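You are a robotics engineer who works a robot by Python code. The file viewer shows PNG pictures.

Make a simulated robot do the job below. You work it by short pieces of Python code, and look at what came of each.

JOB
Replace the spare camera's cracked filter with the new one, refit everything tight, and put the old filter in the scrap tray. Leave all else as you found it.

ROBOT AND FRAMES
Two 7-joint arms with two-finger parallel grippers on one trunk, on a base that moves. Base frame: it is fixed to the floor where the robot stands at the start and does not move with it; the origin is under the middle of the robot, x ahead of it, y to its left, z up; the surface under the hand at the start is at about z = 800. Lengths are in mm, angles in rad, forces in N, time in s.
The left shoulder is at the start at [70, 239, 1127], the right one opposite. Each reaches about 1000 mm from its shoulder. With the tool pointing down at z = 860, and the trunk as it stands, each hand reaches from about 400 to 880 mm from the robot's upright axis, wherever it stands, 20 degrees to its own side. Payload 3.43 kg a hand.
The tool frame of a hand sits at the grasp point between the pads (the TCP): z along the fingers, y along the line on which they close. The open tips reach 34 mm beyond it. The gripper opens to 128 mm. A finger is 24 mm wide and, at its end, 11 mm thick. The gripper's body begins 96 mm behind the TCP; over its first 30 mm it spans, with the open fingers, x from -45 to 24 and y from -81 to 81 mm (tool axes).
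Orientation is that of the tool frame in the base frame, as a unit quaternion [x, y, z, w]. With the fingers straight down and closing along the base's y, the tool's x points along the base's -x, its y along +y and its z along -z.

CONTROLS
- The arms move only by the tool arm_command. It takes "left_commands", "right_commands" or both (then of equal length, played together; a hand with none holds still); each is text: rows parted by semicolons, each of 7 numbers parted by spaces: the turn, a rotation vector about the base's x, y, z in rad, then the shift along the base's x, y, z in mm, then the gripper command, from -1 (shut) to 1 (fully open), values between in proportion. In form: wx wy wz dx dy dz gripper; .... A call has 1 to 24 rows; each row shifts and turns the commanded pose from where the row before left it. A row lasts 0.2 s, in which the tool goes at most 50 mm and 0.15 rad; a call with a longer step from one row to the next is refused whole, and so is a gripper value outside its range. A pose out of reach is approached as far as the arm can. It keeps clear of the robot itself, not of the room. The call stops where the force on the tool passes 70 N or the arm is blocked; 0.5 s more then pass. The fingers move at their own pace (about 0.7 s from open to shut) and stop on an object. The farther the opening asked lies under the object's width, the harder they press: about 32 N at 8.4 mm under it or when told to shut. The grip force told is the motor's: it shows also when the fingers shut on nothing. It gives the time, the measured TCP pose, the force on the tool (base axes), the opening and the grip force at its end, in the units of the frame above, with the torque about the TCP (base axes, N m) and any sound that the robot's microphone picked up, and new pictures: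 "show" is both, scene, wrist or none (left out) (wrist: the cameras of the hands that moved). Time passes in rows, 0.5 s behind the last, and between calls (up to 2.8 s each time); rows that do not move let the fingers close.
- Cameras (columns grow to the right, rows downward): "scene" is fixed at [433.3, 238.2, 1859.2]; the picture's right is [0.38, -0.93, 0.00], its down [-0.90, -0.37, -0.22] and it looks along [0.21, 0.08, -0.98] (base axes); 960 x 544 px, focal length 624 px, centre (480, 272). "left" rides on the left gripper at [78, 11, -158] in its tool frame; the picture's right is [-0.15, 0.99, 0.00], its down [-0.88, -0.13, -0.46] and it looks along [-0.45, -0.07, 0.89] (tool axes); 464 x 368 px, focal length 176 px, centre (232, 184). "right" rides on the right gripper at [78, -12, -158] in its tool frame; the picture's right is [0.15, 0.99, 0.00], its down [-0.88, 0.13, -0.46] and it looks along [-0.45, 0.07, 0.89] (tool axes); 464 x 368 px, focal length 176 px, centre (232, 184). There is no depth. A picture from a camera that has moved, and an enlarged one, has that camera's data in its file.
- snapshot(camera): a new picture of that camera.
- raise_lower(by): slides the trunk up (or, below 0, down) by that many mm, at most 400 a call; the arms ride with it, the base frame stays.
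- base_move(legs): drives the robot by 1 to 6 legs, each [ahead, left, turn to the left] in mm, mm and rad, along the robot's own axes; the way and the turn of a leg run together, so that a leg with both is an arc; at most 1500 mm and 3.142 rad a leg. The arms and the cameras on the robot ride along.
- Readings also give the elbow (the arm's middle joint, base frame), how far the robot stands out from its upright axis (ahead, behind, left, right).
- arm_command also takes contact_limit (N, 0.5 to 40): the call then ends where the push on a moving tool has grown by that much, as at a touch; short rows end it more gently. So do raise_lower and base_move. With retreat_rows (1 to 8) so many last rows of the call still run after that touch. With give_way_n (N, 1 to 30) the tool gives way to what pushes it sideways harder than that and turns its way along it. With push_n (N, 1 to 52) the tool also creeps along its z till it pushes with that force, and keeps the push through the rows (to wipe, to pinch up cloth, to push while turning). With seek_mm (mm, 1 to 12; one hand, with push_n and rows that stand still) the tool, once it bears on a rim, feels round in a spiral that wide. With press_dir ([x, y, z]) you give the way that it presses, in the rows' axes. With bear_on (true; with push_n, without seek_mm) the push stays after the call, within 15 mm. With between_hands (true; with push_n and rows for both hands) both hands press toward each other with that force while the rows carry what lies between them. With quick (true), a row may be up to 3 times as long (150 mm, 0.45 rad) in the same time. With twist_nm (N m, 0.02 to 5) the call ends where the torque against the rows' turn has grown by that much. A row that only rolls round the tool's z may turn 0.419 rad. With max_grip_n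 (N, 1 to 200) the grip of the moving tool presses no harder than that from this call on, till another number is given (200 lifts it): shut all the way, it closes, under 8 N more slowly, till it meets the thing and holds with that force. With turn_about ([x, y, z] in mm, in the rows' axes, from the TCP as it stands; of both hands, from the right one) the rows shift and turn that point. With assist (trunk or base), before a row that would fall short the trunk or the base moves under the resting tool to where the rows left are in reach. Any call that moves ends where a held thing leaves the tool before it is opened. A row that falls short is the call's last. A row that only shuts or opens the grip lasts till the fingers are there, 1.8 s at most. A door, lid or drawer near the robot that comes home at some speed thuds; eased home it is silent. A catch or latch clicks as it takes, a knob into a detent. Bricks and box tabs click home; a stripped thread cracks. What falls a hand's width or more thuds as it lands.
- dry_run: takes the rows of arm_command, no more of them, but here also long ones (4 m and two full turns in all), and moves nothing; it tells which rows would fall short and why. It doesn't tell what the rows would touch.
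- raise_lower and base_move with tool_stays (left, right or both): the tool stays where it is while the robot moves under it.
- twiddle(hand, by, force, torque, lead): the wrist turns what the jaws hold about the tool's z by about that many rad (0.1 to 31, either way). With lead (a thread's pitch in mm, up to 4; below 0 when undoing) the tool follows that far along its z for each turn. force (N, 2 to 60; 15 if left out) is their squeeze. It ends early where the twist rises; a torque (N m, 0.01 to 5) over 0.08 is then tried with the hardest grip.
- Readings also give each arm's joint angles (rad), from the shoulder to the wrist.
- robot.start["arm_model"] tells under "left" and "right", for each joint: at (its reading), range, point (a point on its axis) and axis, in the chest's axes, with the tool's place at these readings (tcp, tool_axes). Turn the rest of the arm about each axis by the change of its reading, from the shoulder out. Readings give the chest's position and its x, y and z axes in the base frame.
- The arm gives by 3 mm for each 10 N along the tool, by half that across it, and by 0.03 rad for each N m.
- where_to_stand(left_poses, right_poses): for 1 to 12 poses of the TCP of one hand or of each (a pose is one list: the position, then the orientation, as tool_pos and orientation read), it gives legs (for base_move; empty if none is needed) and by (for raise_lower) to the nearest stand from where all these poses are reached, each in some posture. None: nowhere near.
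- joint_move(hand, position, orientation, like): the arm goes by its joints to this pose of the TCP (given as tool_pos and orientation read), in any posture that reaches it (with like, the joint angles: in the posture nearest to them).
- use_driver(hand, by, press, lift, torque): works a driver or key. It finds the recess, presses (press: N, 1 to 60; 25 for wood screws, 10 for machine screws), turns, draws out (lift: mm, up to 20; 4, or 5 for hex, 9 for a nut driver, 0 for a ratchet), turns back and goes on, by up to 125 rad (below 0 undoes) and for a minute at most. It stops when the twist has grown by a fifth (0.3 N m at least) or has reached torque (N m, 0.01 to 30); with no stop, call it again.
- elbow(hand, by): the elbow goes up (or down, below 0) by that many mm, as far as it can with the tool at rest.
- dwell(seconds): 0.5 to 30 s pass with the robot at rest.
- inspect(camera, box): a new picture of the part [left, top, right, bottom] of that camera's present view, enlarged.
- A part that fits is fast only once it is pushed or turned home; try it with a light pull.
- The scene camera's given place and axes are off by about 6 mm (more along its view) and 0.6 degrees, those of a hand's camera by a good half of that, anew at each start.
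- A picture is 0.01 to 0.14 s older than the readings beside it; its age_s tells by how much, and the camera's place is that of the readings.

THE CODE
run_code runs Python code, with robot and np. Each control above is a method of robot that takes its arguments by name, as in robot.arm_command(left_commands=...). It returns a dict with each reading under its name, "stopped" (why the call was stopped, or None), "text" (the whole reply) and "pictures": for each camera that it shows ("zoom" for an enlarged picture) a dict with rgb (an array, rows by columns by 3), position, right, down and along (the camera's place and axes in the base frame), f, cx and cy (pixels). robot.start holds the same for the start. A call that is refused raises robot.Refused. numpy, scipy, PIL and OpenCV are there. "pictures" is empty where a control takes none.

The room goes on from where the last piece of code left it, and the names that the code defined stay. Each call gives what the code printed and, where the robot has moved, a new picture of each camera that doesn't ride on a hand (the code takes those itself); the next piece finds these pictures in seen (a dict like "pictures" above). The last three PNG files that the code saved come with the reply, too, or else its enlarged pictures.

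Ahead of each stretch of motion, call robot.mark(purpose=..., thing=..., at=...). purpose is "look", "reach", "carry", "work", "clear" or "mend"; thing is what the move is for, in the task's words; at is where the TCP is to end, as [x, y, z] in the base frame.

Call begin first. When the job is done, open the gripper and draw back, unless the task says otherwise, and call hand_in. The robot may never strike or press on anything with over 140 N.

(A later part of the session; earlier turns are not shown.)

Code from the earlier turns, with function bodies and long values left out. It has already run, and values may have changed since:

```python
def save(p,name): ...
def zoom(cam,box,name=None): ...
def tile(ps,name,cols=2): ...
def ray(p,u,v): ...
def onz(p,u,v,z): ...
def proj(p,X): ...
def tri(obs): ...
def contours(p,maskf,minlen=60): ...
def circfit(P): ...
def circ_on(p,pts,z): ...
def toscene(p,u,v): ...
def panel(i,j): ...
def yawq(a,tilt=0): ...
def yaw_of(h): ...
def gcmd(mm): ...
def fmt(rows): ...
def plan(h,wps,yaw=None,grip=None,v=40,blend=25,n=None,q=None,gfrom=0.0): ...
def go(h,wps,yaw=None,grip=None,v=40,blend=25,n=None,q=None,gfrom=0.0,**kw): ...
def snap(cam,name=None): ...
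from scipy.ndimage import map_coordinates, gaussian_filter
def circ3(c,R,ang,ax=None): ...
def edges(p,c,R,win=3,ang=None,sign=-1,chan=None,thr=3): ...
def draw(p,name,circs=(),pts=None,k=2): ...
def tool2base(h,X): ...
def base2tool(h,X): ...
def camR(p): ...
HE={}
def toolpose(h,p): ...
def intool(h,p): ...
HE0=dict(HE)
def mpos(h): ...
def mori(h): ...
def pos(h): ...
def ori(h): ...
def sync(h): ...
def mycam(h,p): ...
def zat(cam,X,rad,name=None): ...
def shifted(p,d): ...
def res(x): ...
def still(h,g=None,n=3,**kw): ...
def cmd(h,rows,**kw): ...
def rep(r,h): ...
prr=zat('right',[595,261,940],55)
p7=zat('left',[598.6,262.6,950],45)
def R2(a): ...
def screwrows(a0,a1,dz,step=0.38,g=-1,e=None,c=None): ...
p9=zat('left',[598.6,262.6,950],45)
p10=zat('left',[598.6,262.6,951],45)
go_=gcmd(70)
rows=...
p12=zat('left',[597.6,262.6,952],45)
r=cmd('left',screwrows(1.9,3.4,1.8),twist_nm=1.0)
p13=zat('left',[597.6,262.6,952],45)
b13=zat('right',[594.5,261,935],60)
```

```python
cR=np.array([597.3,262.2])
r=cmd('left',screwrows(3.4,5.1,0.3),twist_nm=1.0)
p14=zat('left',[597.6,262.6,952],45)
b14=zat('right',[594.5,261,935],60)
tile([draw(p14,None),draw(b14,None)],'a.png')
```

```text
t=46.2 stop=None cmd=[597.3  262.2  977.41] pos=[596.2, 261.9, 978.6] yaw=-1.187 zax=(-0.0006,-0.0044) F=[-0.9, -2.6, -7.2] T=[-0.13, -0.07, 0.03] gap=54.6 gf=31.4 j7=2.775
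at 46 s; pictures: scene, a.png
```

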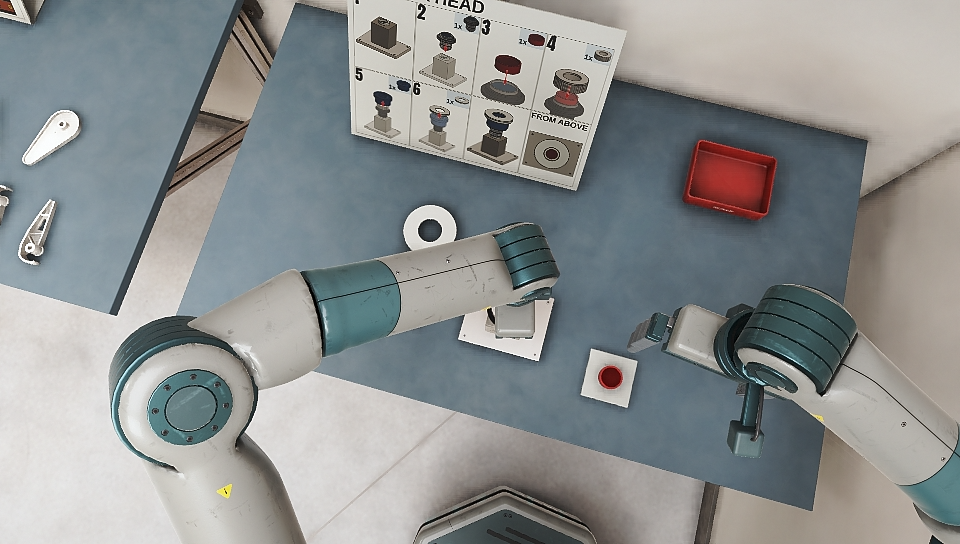

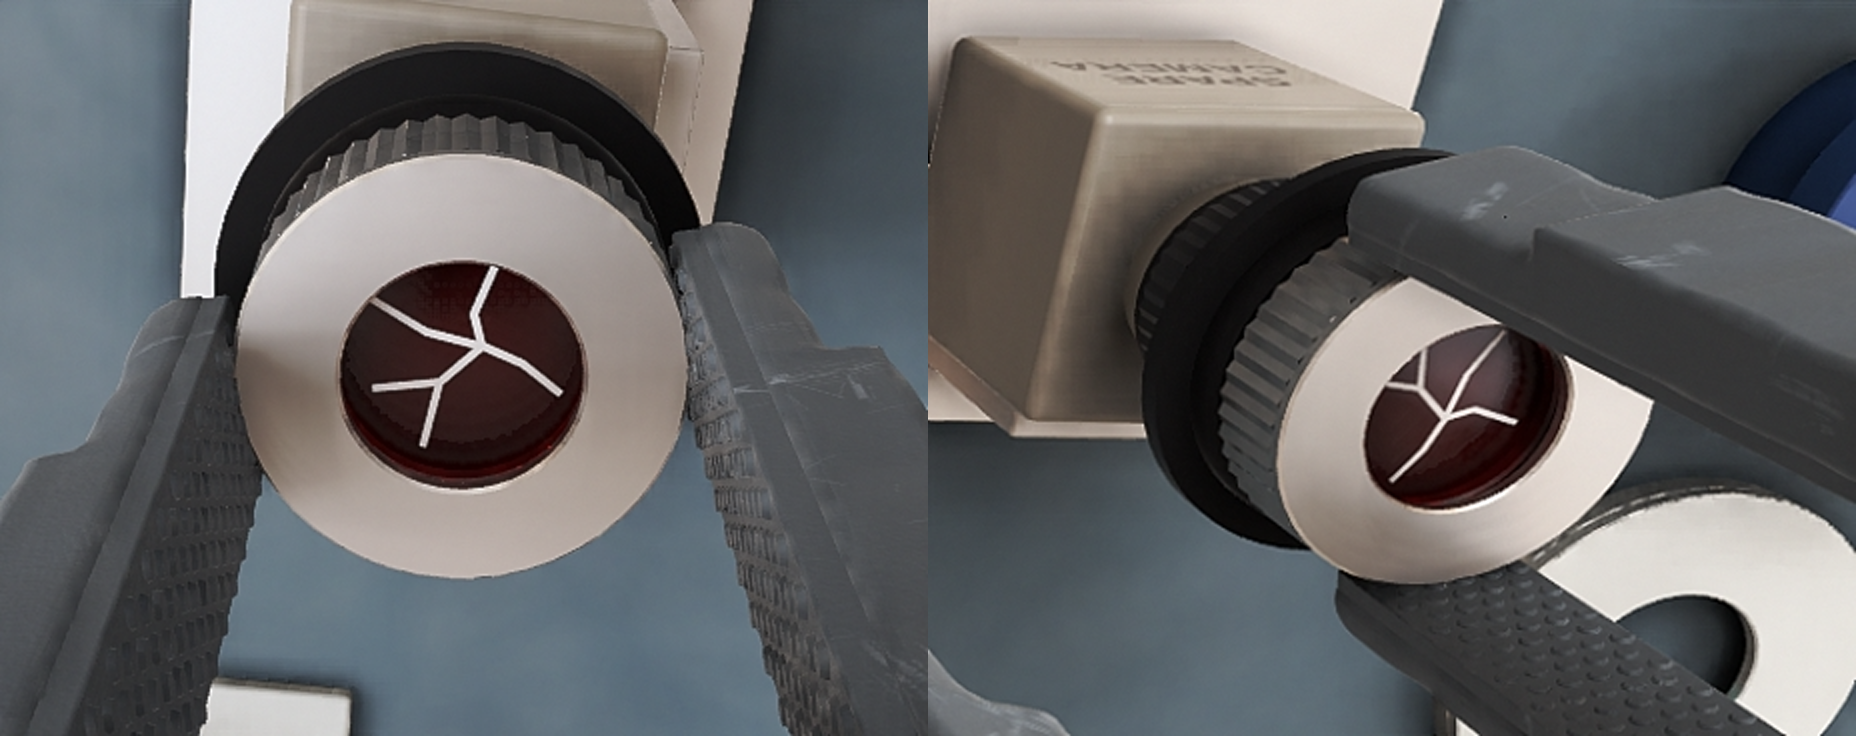

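```python
def crackpt(p,guess):
    im=np.asarray(p['rgb']).astype(float); g=gaussian_filter(im[:,:,1],2.2); u,v=int(guess[0]),int(guess[1])
    w=g[v-4:v+5,u-4:u+5]; w=np.maximum(0,w-w.max()*0.9); yy,xx=np.mgrid[v-4:v+5,u-4:u+5]
    return np.array([(w*xx).sum()/w.sum()+.5,(w*yy).sum()/w.sum()+.5])
for nm,p,gs in (('tight',prr,(250,204)),('8.5',b13,((1447-928)/2,208)),('10.2',b14,((1447-928)/2,208))):
    cp=crackpt(p,gs); X=onz(p,*cp,945)
    e=edges(p,[599,272.5,950],15,3.5,np.linspace(-2.2,0.3,50),sign=1)
    e2_=edges(p,[599,272.5,950],27.3,3.5,np.linspace(-2.0,-0.6,40),sign=-1)
    c=circ_on(p,e,950)[0]; print(nm,X,c,c[:2]-X[:2], min(onz(p,u,v,950)[1] for u,v in e)-X[1], min(onz(p,u,v,950)[1] for u,v in e2_)-X[1])
draw(p,'a.png',pts=np.r_[e,e2_,[cp]]); print(ray(p,*cp)[1])
```

```text
tight [597.45 263.93 945.  ] [598.44 281.25  20.89] [ 0.99 17.32] -6.508707579660268 -16.27267333228346
8.5 [597.  264.2 945. ] [ 4763.93 51790.15 51697.47] [ 4166.93 51525.95] -8.26341051717543 -21.901613560063424
10.2 [597.09 264.27 945.  ] [602.54 265.02   9.04] [5.46 0.75] -6.597783932651907 -9.851547119841058
[ 0.21  0.58 -0.79]
at 46 s; pictures: a.png
```

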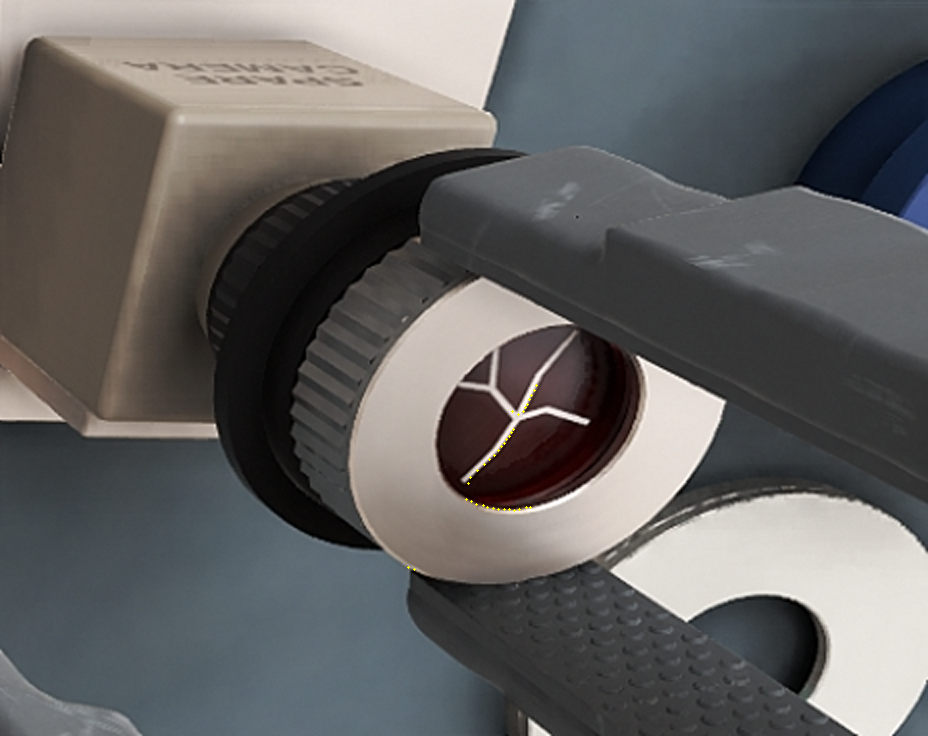

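```python
robot.mark(purpose='work',thing='knurled retaining ring',at=[597.3,262.3,976.5])
cR=np.array([597.5,262.4])
rows=[[0,0,0,0,0,-3.4,go_],[0,0,0,0,0,-1,go_]]+screwrows(5.1,0,0,step=0.4,g=go_)+[[0,0,0,0,0,0,go_],[0,0,0,0,0,0,-1],[0,0,0,0,0,0,-1]]
r=cmd('left',rows)
cR=np.array([597.3,262.3])
r=cmd('left',screwrows(0,2.9,3.3),twist_nm=1.0)
p15=zat('left',[597.6,262.6,952],45)
b15=zat('right',[594.5,261,935],60)
tile([draw(p15,None),draw(b15,None)],'a.png')
```

```text
t=50.7 stop=None cmd=[597.5  262.4  973.01] pos=[597.5, 260.9, 976.0] yaw=-0.004 zax=(0.0020,0.0020) F=[-0.3, -2.5, 0.8] T=[0.0, -0.03, 0.03] gap=54.6 gf=32.6 j7=-2.206
    {'left_mean force': [0.14, -0.57, 0.0], 'right_mean force': [-0.25, -0.02, -0.05]}
t=52.9 stop=None cmd=[597.3  262.3  976.31] pos=[595.7, 260.6, 977.6] yaw=2.899 zax=(-0.0025,-0.0037) F=[-2.5, 1.2, -7.1] T=[0.04, -0.08, -0.01] gap=54.6 gf=31.9 j7=0.597
at 53 s; pictures: scene, a.png
```

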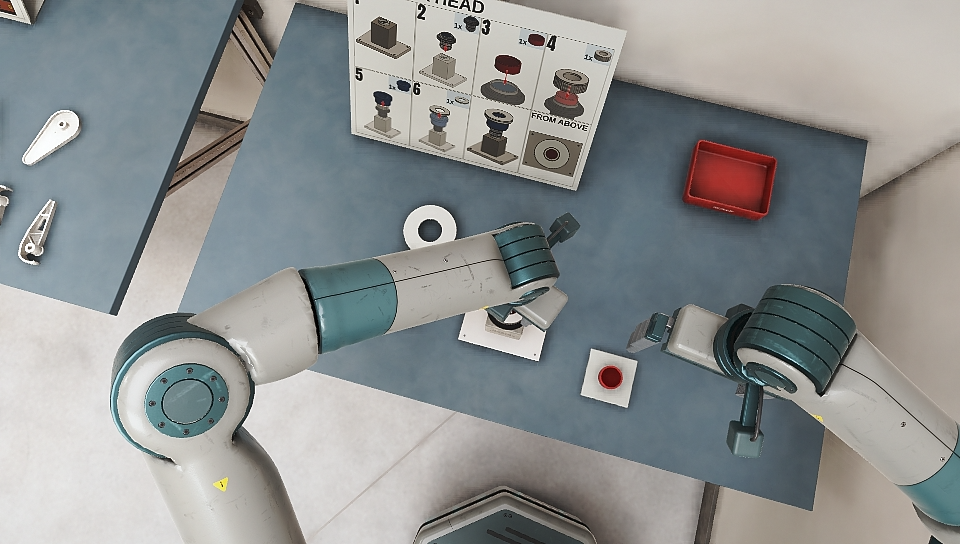

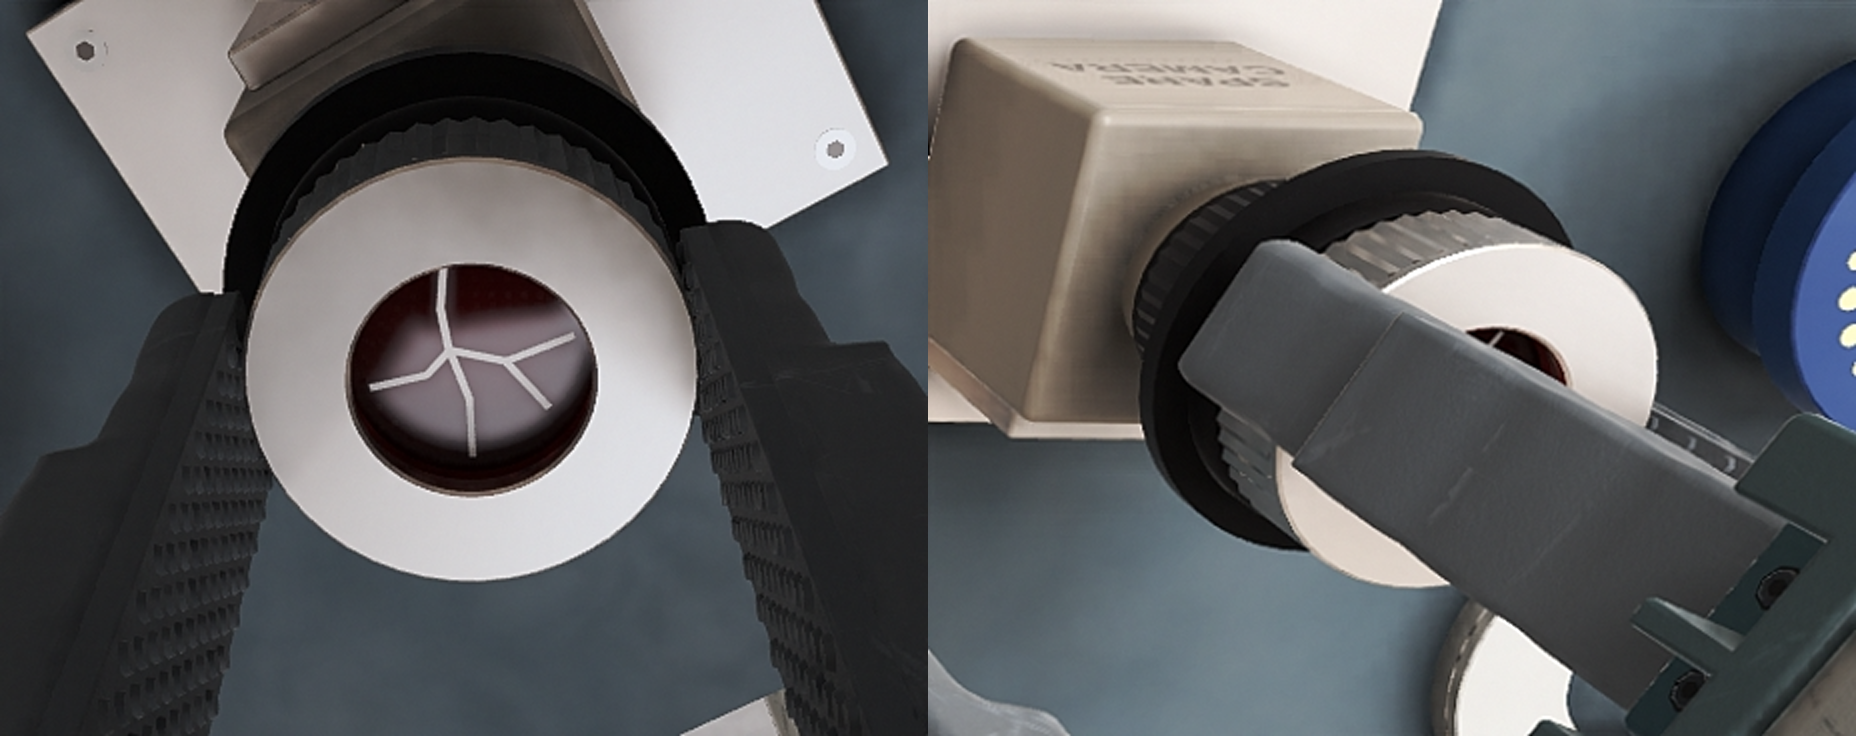

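```python
r=cmd('left',screwrows(2.9,5.15,0.2),twist_nm=1.0)
p16=zat('left',[597.6,262.6,952],45)
b16=zat('right',[594.5,261,935],60)
tile([draw(p16,None),draw(b16,None)],'a.png')
```

```text
t=54.6 stop=None cmd=[597.3  262.3  976.51] pos=[596.0, 260.1, 977.9] yaw=-1.132 zax=(0.0078,-0.0026) F=[-2.4, -1.6, -4.7] T=[0.01, -0.02, -0.02] gap=54.6 gf=32.1 j7=2.803
at 55 s; pictures: scene, a.png
```

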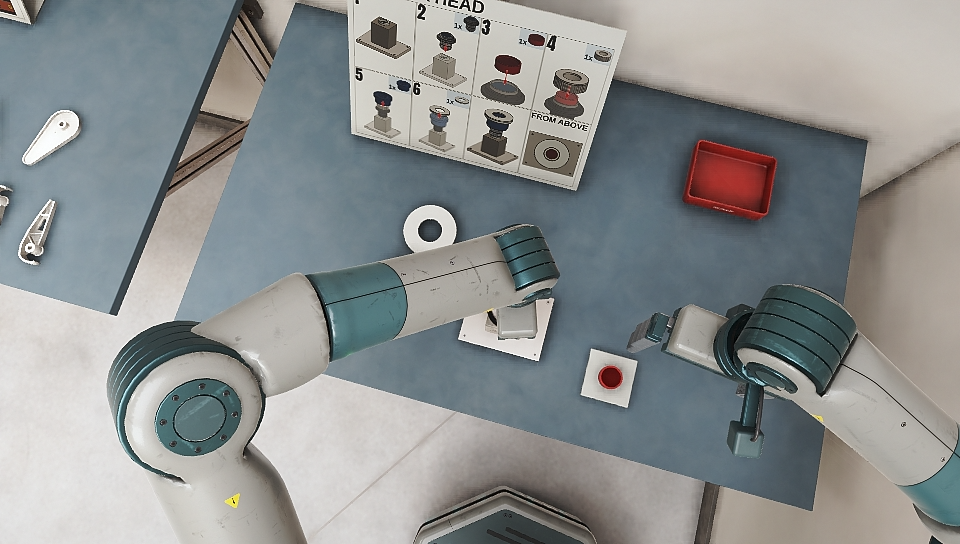

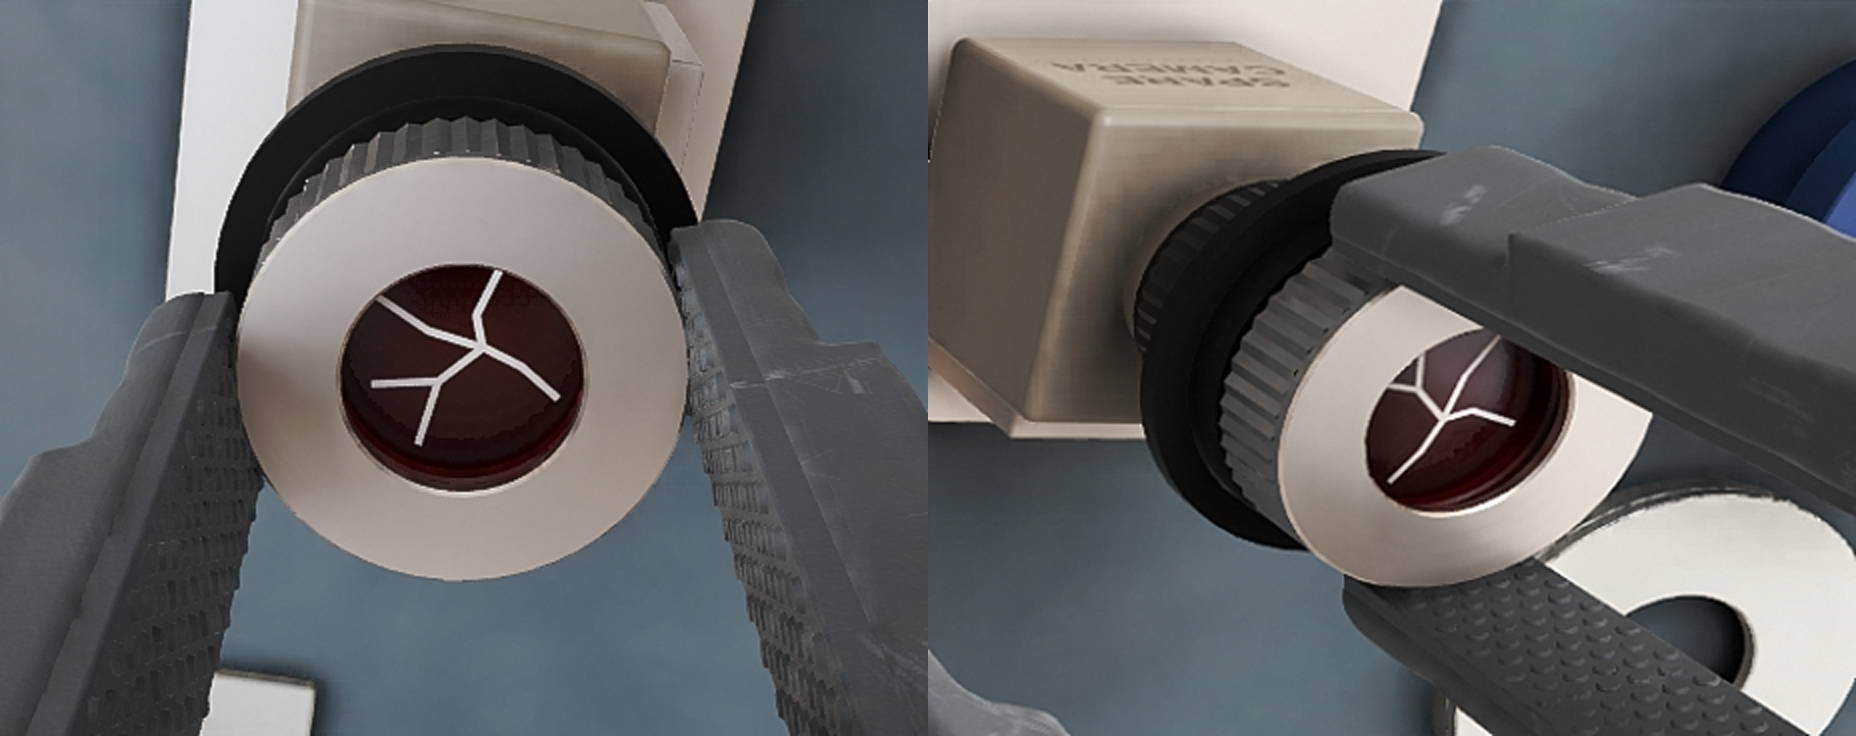

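```python
robot.mark(purpose='work',thing='knurled retaining ring',at=[597.2,262.3,977])
cR=np.array([597.4,262.3])
rows=[[0,0,0,0,0,-2.2,go_],[0,0,0,0,0,-0.6,go_]]+screwrows(5.15,0,0,step=0.4,g=go_)+[[0,0,0,0,0,0,go_],[0,0,0,0,0,0,-1],[0,0,0,0,0,0,-1]]
r=cmd('left',rows)
cR=np.array([597.2,262.3])
a=0
for a1,dz in ((1.5,3.0),(3.8,0.4),(5.15,0.2)):
    r=cmd('left',screwrows(a,a1,dz,step=0.4),twist_nm=1.0); a=a1
    if r['stopped'] or r['left_contact_force'][2]>-2.2: break
p17=zat('left',[597.6,262.6,952],45)
b17=zat('right',[594.5,261,935],60)
tile([draw(p17,None),draw(b17,None)],'a.png')
```

```text
t=58.8 stop=None cmd=[597.4  262.3  973.71] pos=[595.7, 260.4, 977.5] yaw=-0.002 zax=(0.0020,-0.0000) F=[-1.4, 0.7, -0.7] T=[0.01, -0.01, 0.01] gap=54.6 gf=31.9 j7=-2.201
    {'left_mean force': [-0.25, 0.52, 0.21], 'right_mean force': [-0.19, 0.06, -0.2]}
t=60.2 stop=None cmd=[597.2  262.3  976.71] pos=[596.0, 260.2, 977.7] yaw=1.499 zax=(0.0000,0.0000) F=[-2.1, -1.8, -8.1] T=[0.04, -0.03, 0.01] gap=54.6 gf=32.3 j7=-0.759
t=61.9 stop=None cmd=[597.2  262.3  977.11] pos=[596.2, 261.4, 980.4] yaw=-2.486 zax=(-0.0006,-0.0044) F=[0.0, -0.2, -0.8] T=[-0.03, 0.02, 0.04] gap=54.6 gf=31.6 j7=1.449
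at 62 s; pictures: scene, a.png
```

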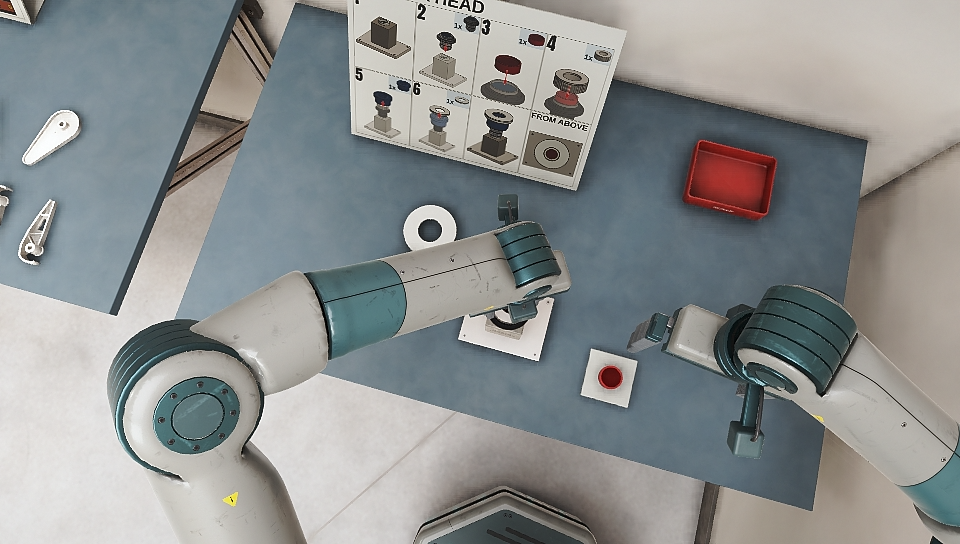

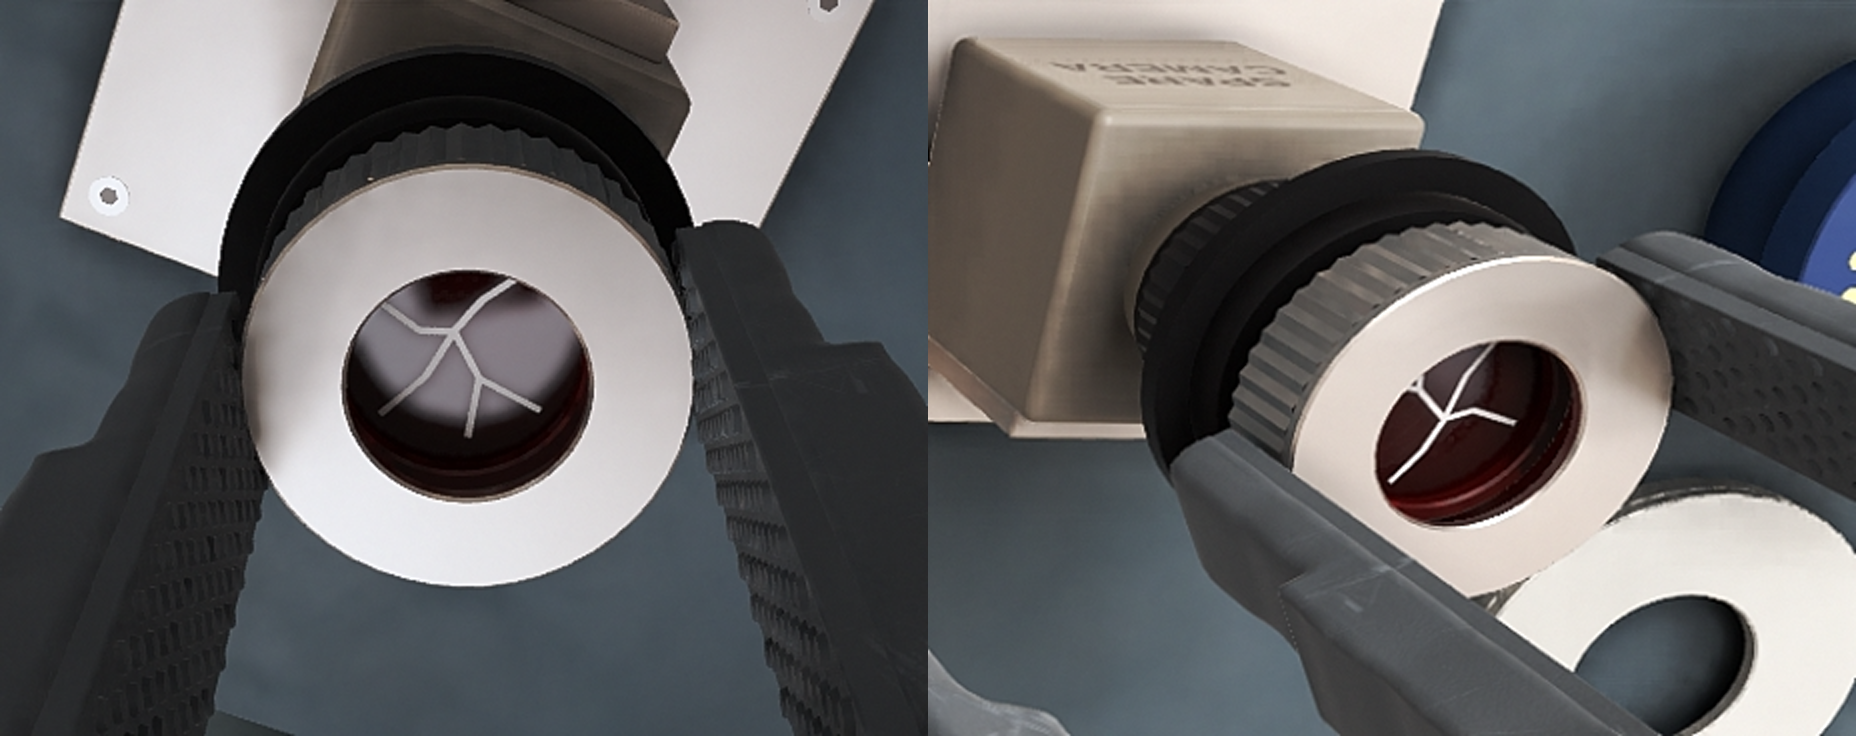

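```python
RING_FREE=pos('left')
robot.mark(purpose='carry',thing='knurled retaining ring',at=[480,470,838])
r=cmd('left',[[0,0,0,0,0,3,-1]]+[[0,0,0,0,0,5,-1]]*4,contact_limit=6)
if not r['stopped']:
    bb=zat('right',[594.5,261,945],60)
    r=go('left',[[585,284,1016],[480,470,1005],[480,470,850]],v=42,blend=60,yaw=3.3)
    r=cmd('left',[[0,0,0,0,0,-3,-1]]*3+[[0,0,0,0,0,-1.5,-1]]*8,contact_limit=3)
    p18=zat('left',[480,470,818],45)
    b18=zat('right',[596,262,938],48)
    tile([draw(p18,None),draw(b18,None)],'a.png')
    s18=zat('scene',[595,257,950],45,'c.png')
```

```text
t=63.4 stop=None cmd=[ 597.2   262.3  1000.11] pos=[595.8, 260.2, 1002.5] yaw=-2.486 zax=(-0.0025,-0.0051) F=[0.8, -0.1, -0.8] T=[0.02, -0.01, 0.02] gap=54.6 gf=32.4 j7=1.485
t=66.5 stop=None cmd=[480. 470. 850.] pos=[479.0, 469.0, 853.4] yaw=-2.981 zax=(0.0005,-0.0060) F=[0.4, -0.1, -1.1] T=[0.01, 0.01, 0.01] gap=54.6 gf=32.2 j7=0.824
t=68.9 stop=stopped in row 9 (left hand): the force on the tool changed by as much as was asked; the commanded pose now lies on the row's line, as far along as the tool got cmd=[480.  470.  836.9] pos=[481.2, 467.8, 839.1] yaw=-2.981 zax=(0.0005,-0.0060) F=[-0.5, -0.7, 1.8] T=[-0.02, -0.03, 0.0] gap=54.6 gf=32.0 j7=0.834
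at 69 s; pictures: scene, a.png, c.png
```

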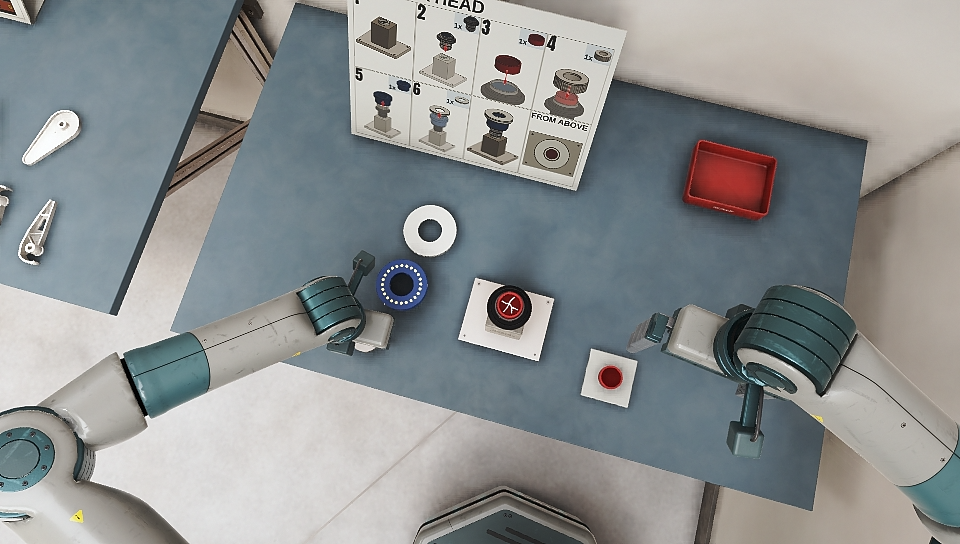

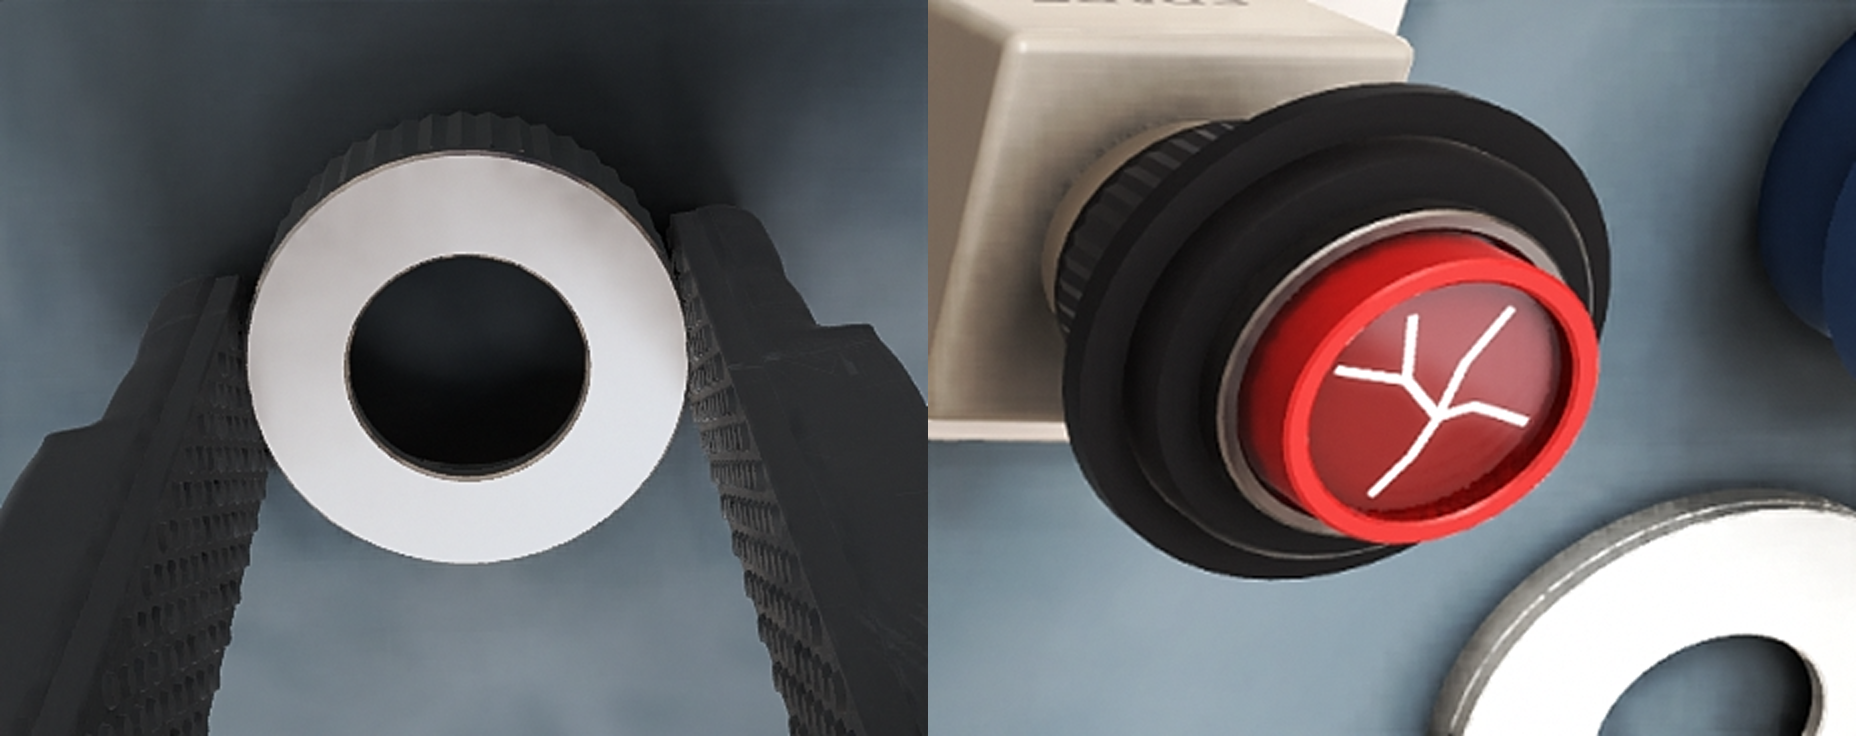

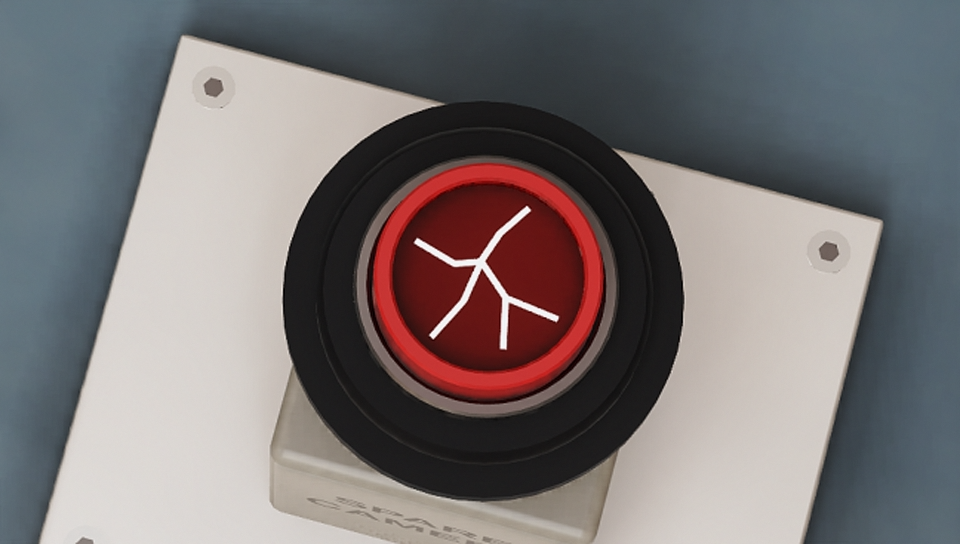

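```python
RING_PARK=pos('left')
ga=zoom('right',[110,135,200,220]); gb=zoom('right',[260,150,350,235])
tile([draw(ga,None),draw(gb,None)],'a.png')
print(robot.dry_run(right_commands='0 0 0 10 232 -110 1; 0 0 0 0 0 -36 1; 0 0 0 0 0 40 1; 0 0 0 145 -372 0 1')['text'])
```

```text
right hand would fall short: row 1, 3 (row 1: joint 2 at its end (1 is at the shoulder); short by 4.0 mm and 0.0 rad; another posture of the arm reaches the last pose; with assist the robot looks for a place from which the rows are in reach)
at 69 s; pictures: scene, a.png
```

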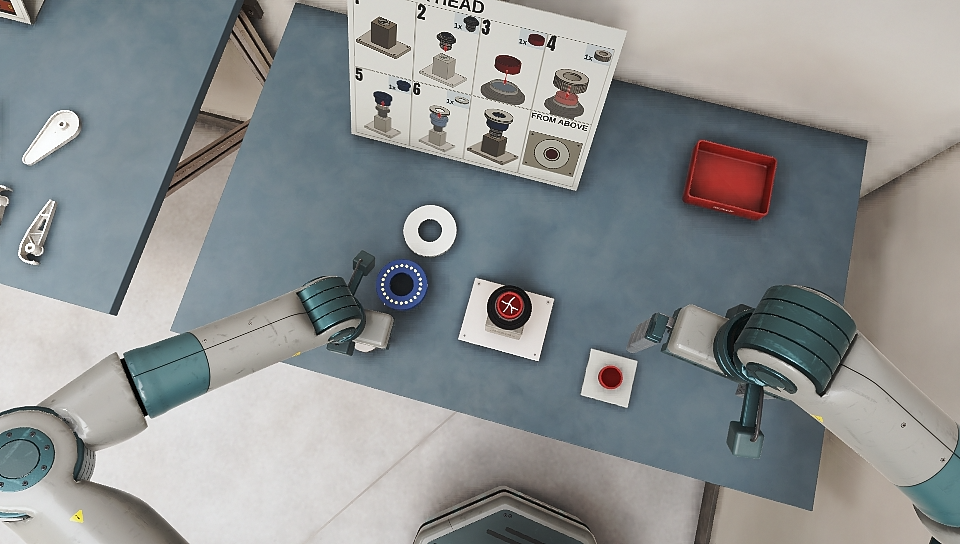

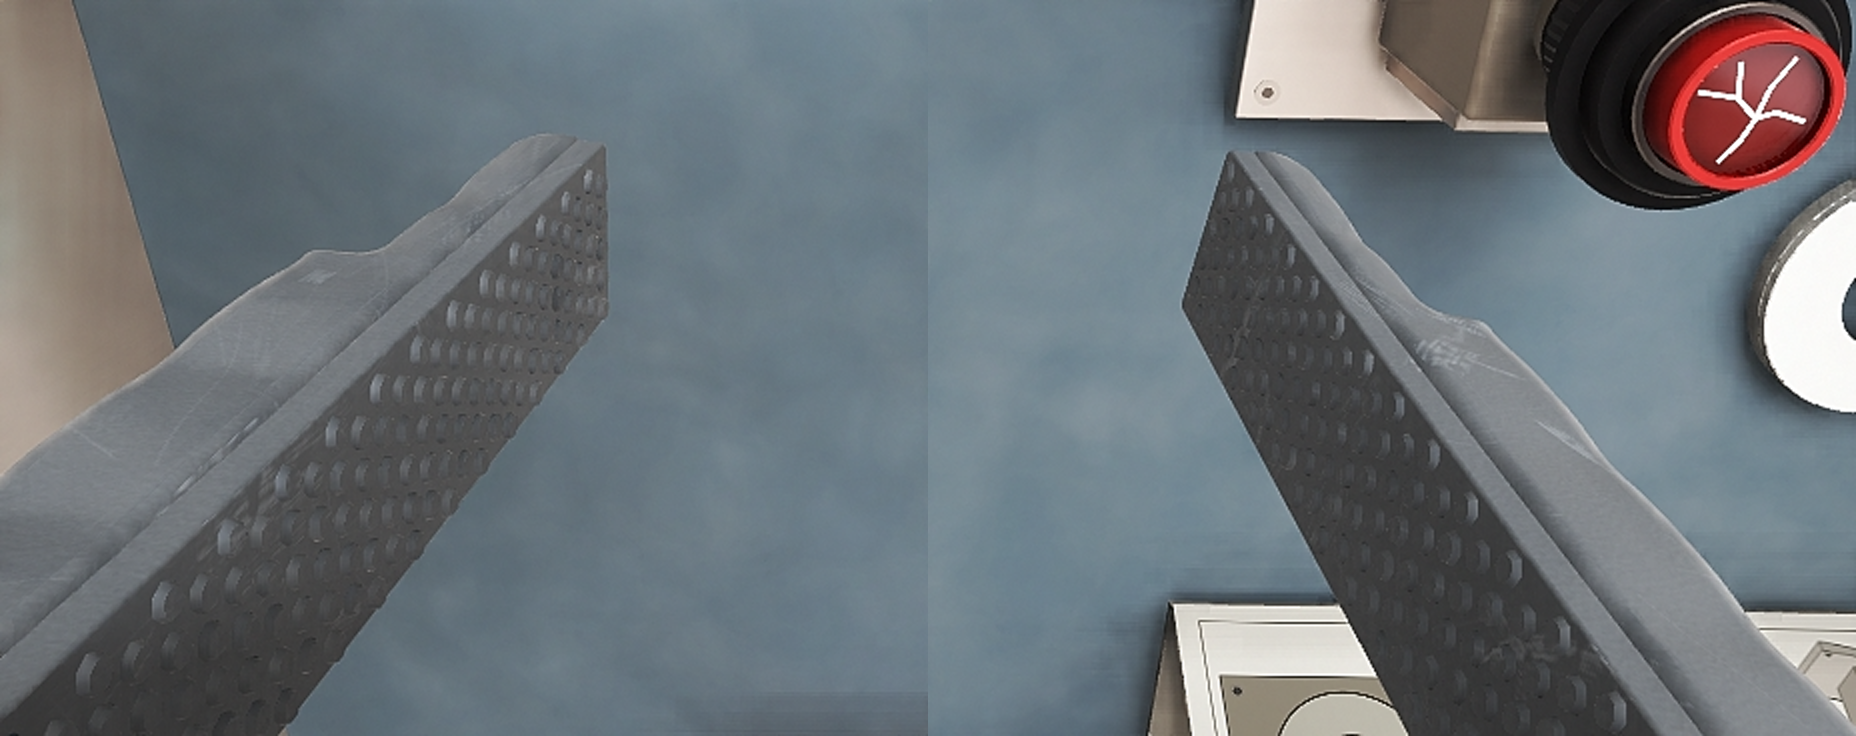

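```python
A,B=intool('right',ga),intool('right',gb)
obsR=[(A,605/2,144/2),(A,607/2,316/2),(B,(1230-928)/2,152/2),(B,(1182-928)/2,305/2)]
for z in (28,31,34): print(z,[onz(p,u,v,z) for p,u,v in obsR])
rowsA=plan('right',[[594,215,1003],[596,261.5,995],[596,261.5,976]],grip=gcmd(66),blend=25)
print(len(rowsA),robot.dry_run(right_commands=fmt(rowsA+[[0,0,0,2,2,0,0],[0,0,0,0,0,8,0],[0,0,0,0,0,8,0],[0,0,0,0,0,8,0],[0,0,0,10,-30,8,0]]))['text'])
```

```text
28 [array([ 13.5 , -68.56,  28.  ]), array([ -9.99, -68.51,  28.  ]), array([13.84, 59.44, 28.  ]), array([-8.86, 59.35, 28.  ])]
31 [array([ 12.45, -69.48,  31.  ]), array([-11.42, -69.43,  31.  ]), array([12.8 , 60.59, 31.  ]), array([-10.27,  60.5 ,  31.  ])]
34 [array([ 11.4, -70.4,  34. ]), array([-12.85, -70.35,  34.  ]), array([11.76, 61.75, 34.  ]), array([-11.68,  61.65,  34.  ])]
10 right hand would fall short: row 14 (row 14: joint 2 at its end (1 is at the shoulder); short by 8.0 mm and 0.0 rad; another posture of the arm reaches the last pose; with assist the robot looks for a place from which the rows are in reach)
at 69 s; pictures: scene
```

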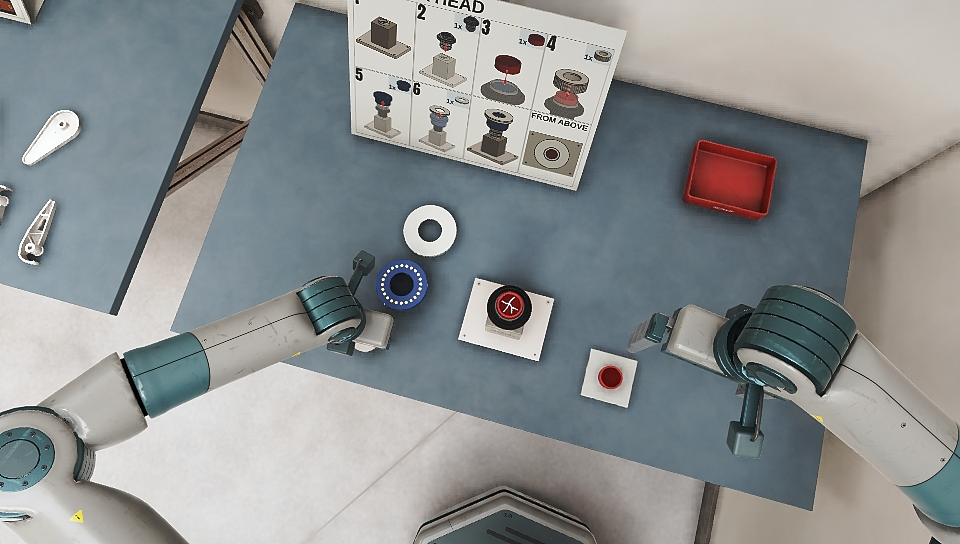

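```python
HE['right']=(HE0['right'][0],np.array([76.1,-7.3,-150.3]))
robot.mark(purpose='reach',thing='old cracked filter',at=[596,261,976])
r=go('right',[[594,215,1003],[596,261,995],[596,261,987]],grip=gcmd(66),blend=25,v=34)
q1=zat('right',[596,261,949],45)
red=[1,-0.5,-0.5]
eq=edges(q1,[596,261,949],19,5,np.linspace(-1.6,1.6,60),chan=red)
for z in (944,947,950,953): print(z,circ_on(q1,eq,z))
draw(q1,'a.png',pts=eq); print(r['right_joint angles'], r['left_contact_force'])
```

```text
t=72.2 stop=None cmd=[596. 261. 987.] pos=[594.5, 258.8, 986.8] yaw=0.000 zax=(-0.0060,-0.0040) F=[-0.3, -0.3, 0.5] T=[-0.02, 0.02, 0.01] gap=65.9 gf=0.0 j7=-1.909
944 (array([599.56, 264.31,  19.28]), np.float64(0.04069810982611877))
947 (array([598.32, 264.14,  18.98]), np.float64(0.04001471366467868))
950 (array([597.09, 263.98,  18.68]), np.float64(0.03933324315832998))
953 (array([595.85, 263.81,  18.38]), np.float64(0.038660757755781816))
[1.749, -0.382, -1.555, 0.843, -1.412, 1.644, -1.909] [-0.4, -0.5, 1.6]
at 72 s; pictures: scene, a.png
```

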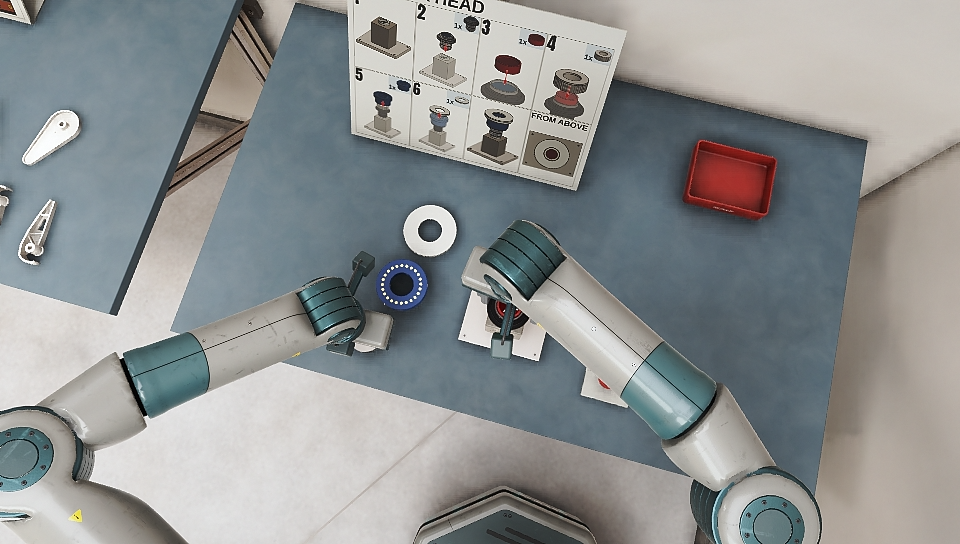

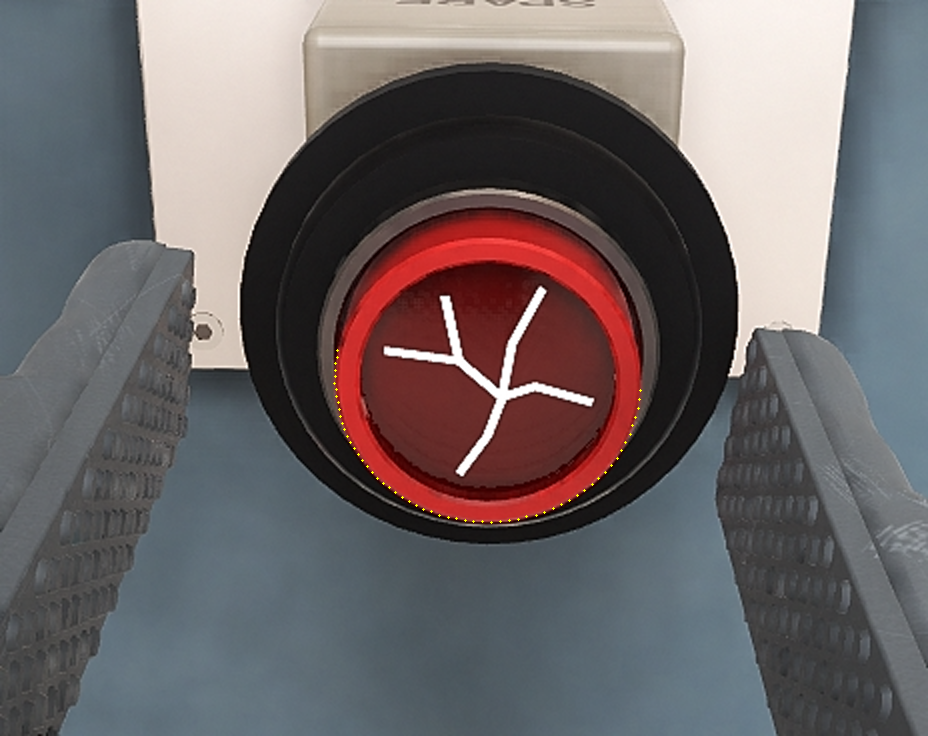

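```python
def recam(h,p):
    q=dict(p); M=(p['R']*HE[h][0]).as_matrix(); q.update(position=p['tcp']+p['R'].apply(HE[h][1]),right=M[:,0],down=M[:,1],along=M[:,2]); return q
print(tri([(recam('right',b18),(1440-928)/2,414/2),(q1,502/2,396/2)]))
print('left-frame crack',tri([(p7,485/2,356/2),(p9,448/2,345/2)]))
rows=plan('right',[[598,263.8,975.5]],grip=gcmd(54),n=3)+[[0,0,0,0,0,0,gcmd(54)]]+[[0,0,0,0,0,0,-1]]*3
print(robot.dry_run(right_commands=fmt(rows+[[0,0,0,0,0,3,-1]]*4))['text'])
r=cmd('right',rows,max_grip_n=12)
q2=zat('right',[598,264,949],45)
eq=edges(q2,[598,264,948],19,3,np.linspace(-1.3,1.3,60),chan=red)
for z in (944,947,950): print(z,circ_on(q2,eq,z))
draw(q2,'a.png',pts=eq);
```

```text
(array([600.  , 266.05, 942.1 ]), [1.3, 1.3])
left-frame crack (array([599.5 , 264.68, 943.07]), [0.0, 0.0])
every row is in reach
t=75.8 stop=None cmd=[598.  263.8 975.5] pos=[595.7, 261.9, 976.7] yaw=0.000 zax=(-0.0060,-0.0040) F=[-0.8, -2.8, 0.8] T=[-0.12, 0.07, -0.03] gap=37.0 gf=9.6 j7=-1.922
    {'left_mean force': [0.1, 0.06, 0.81], 'right_mean force': [-0.27, -1.31, 0.28]}
944 (array([599.82, 263.82,  18.84]), np.float64(0.04946533940391973))
947 (array([598.53, 263.7 ,  18.53]), np.float64(0.04867264294266782))
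950 (array([597.24, 263.58,  18.22]), np.float64(0.04787875112316442))
at 76 s; pictures: scene, a.png
```

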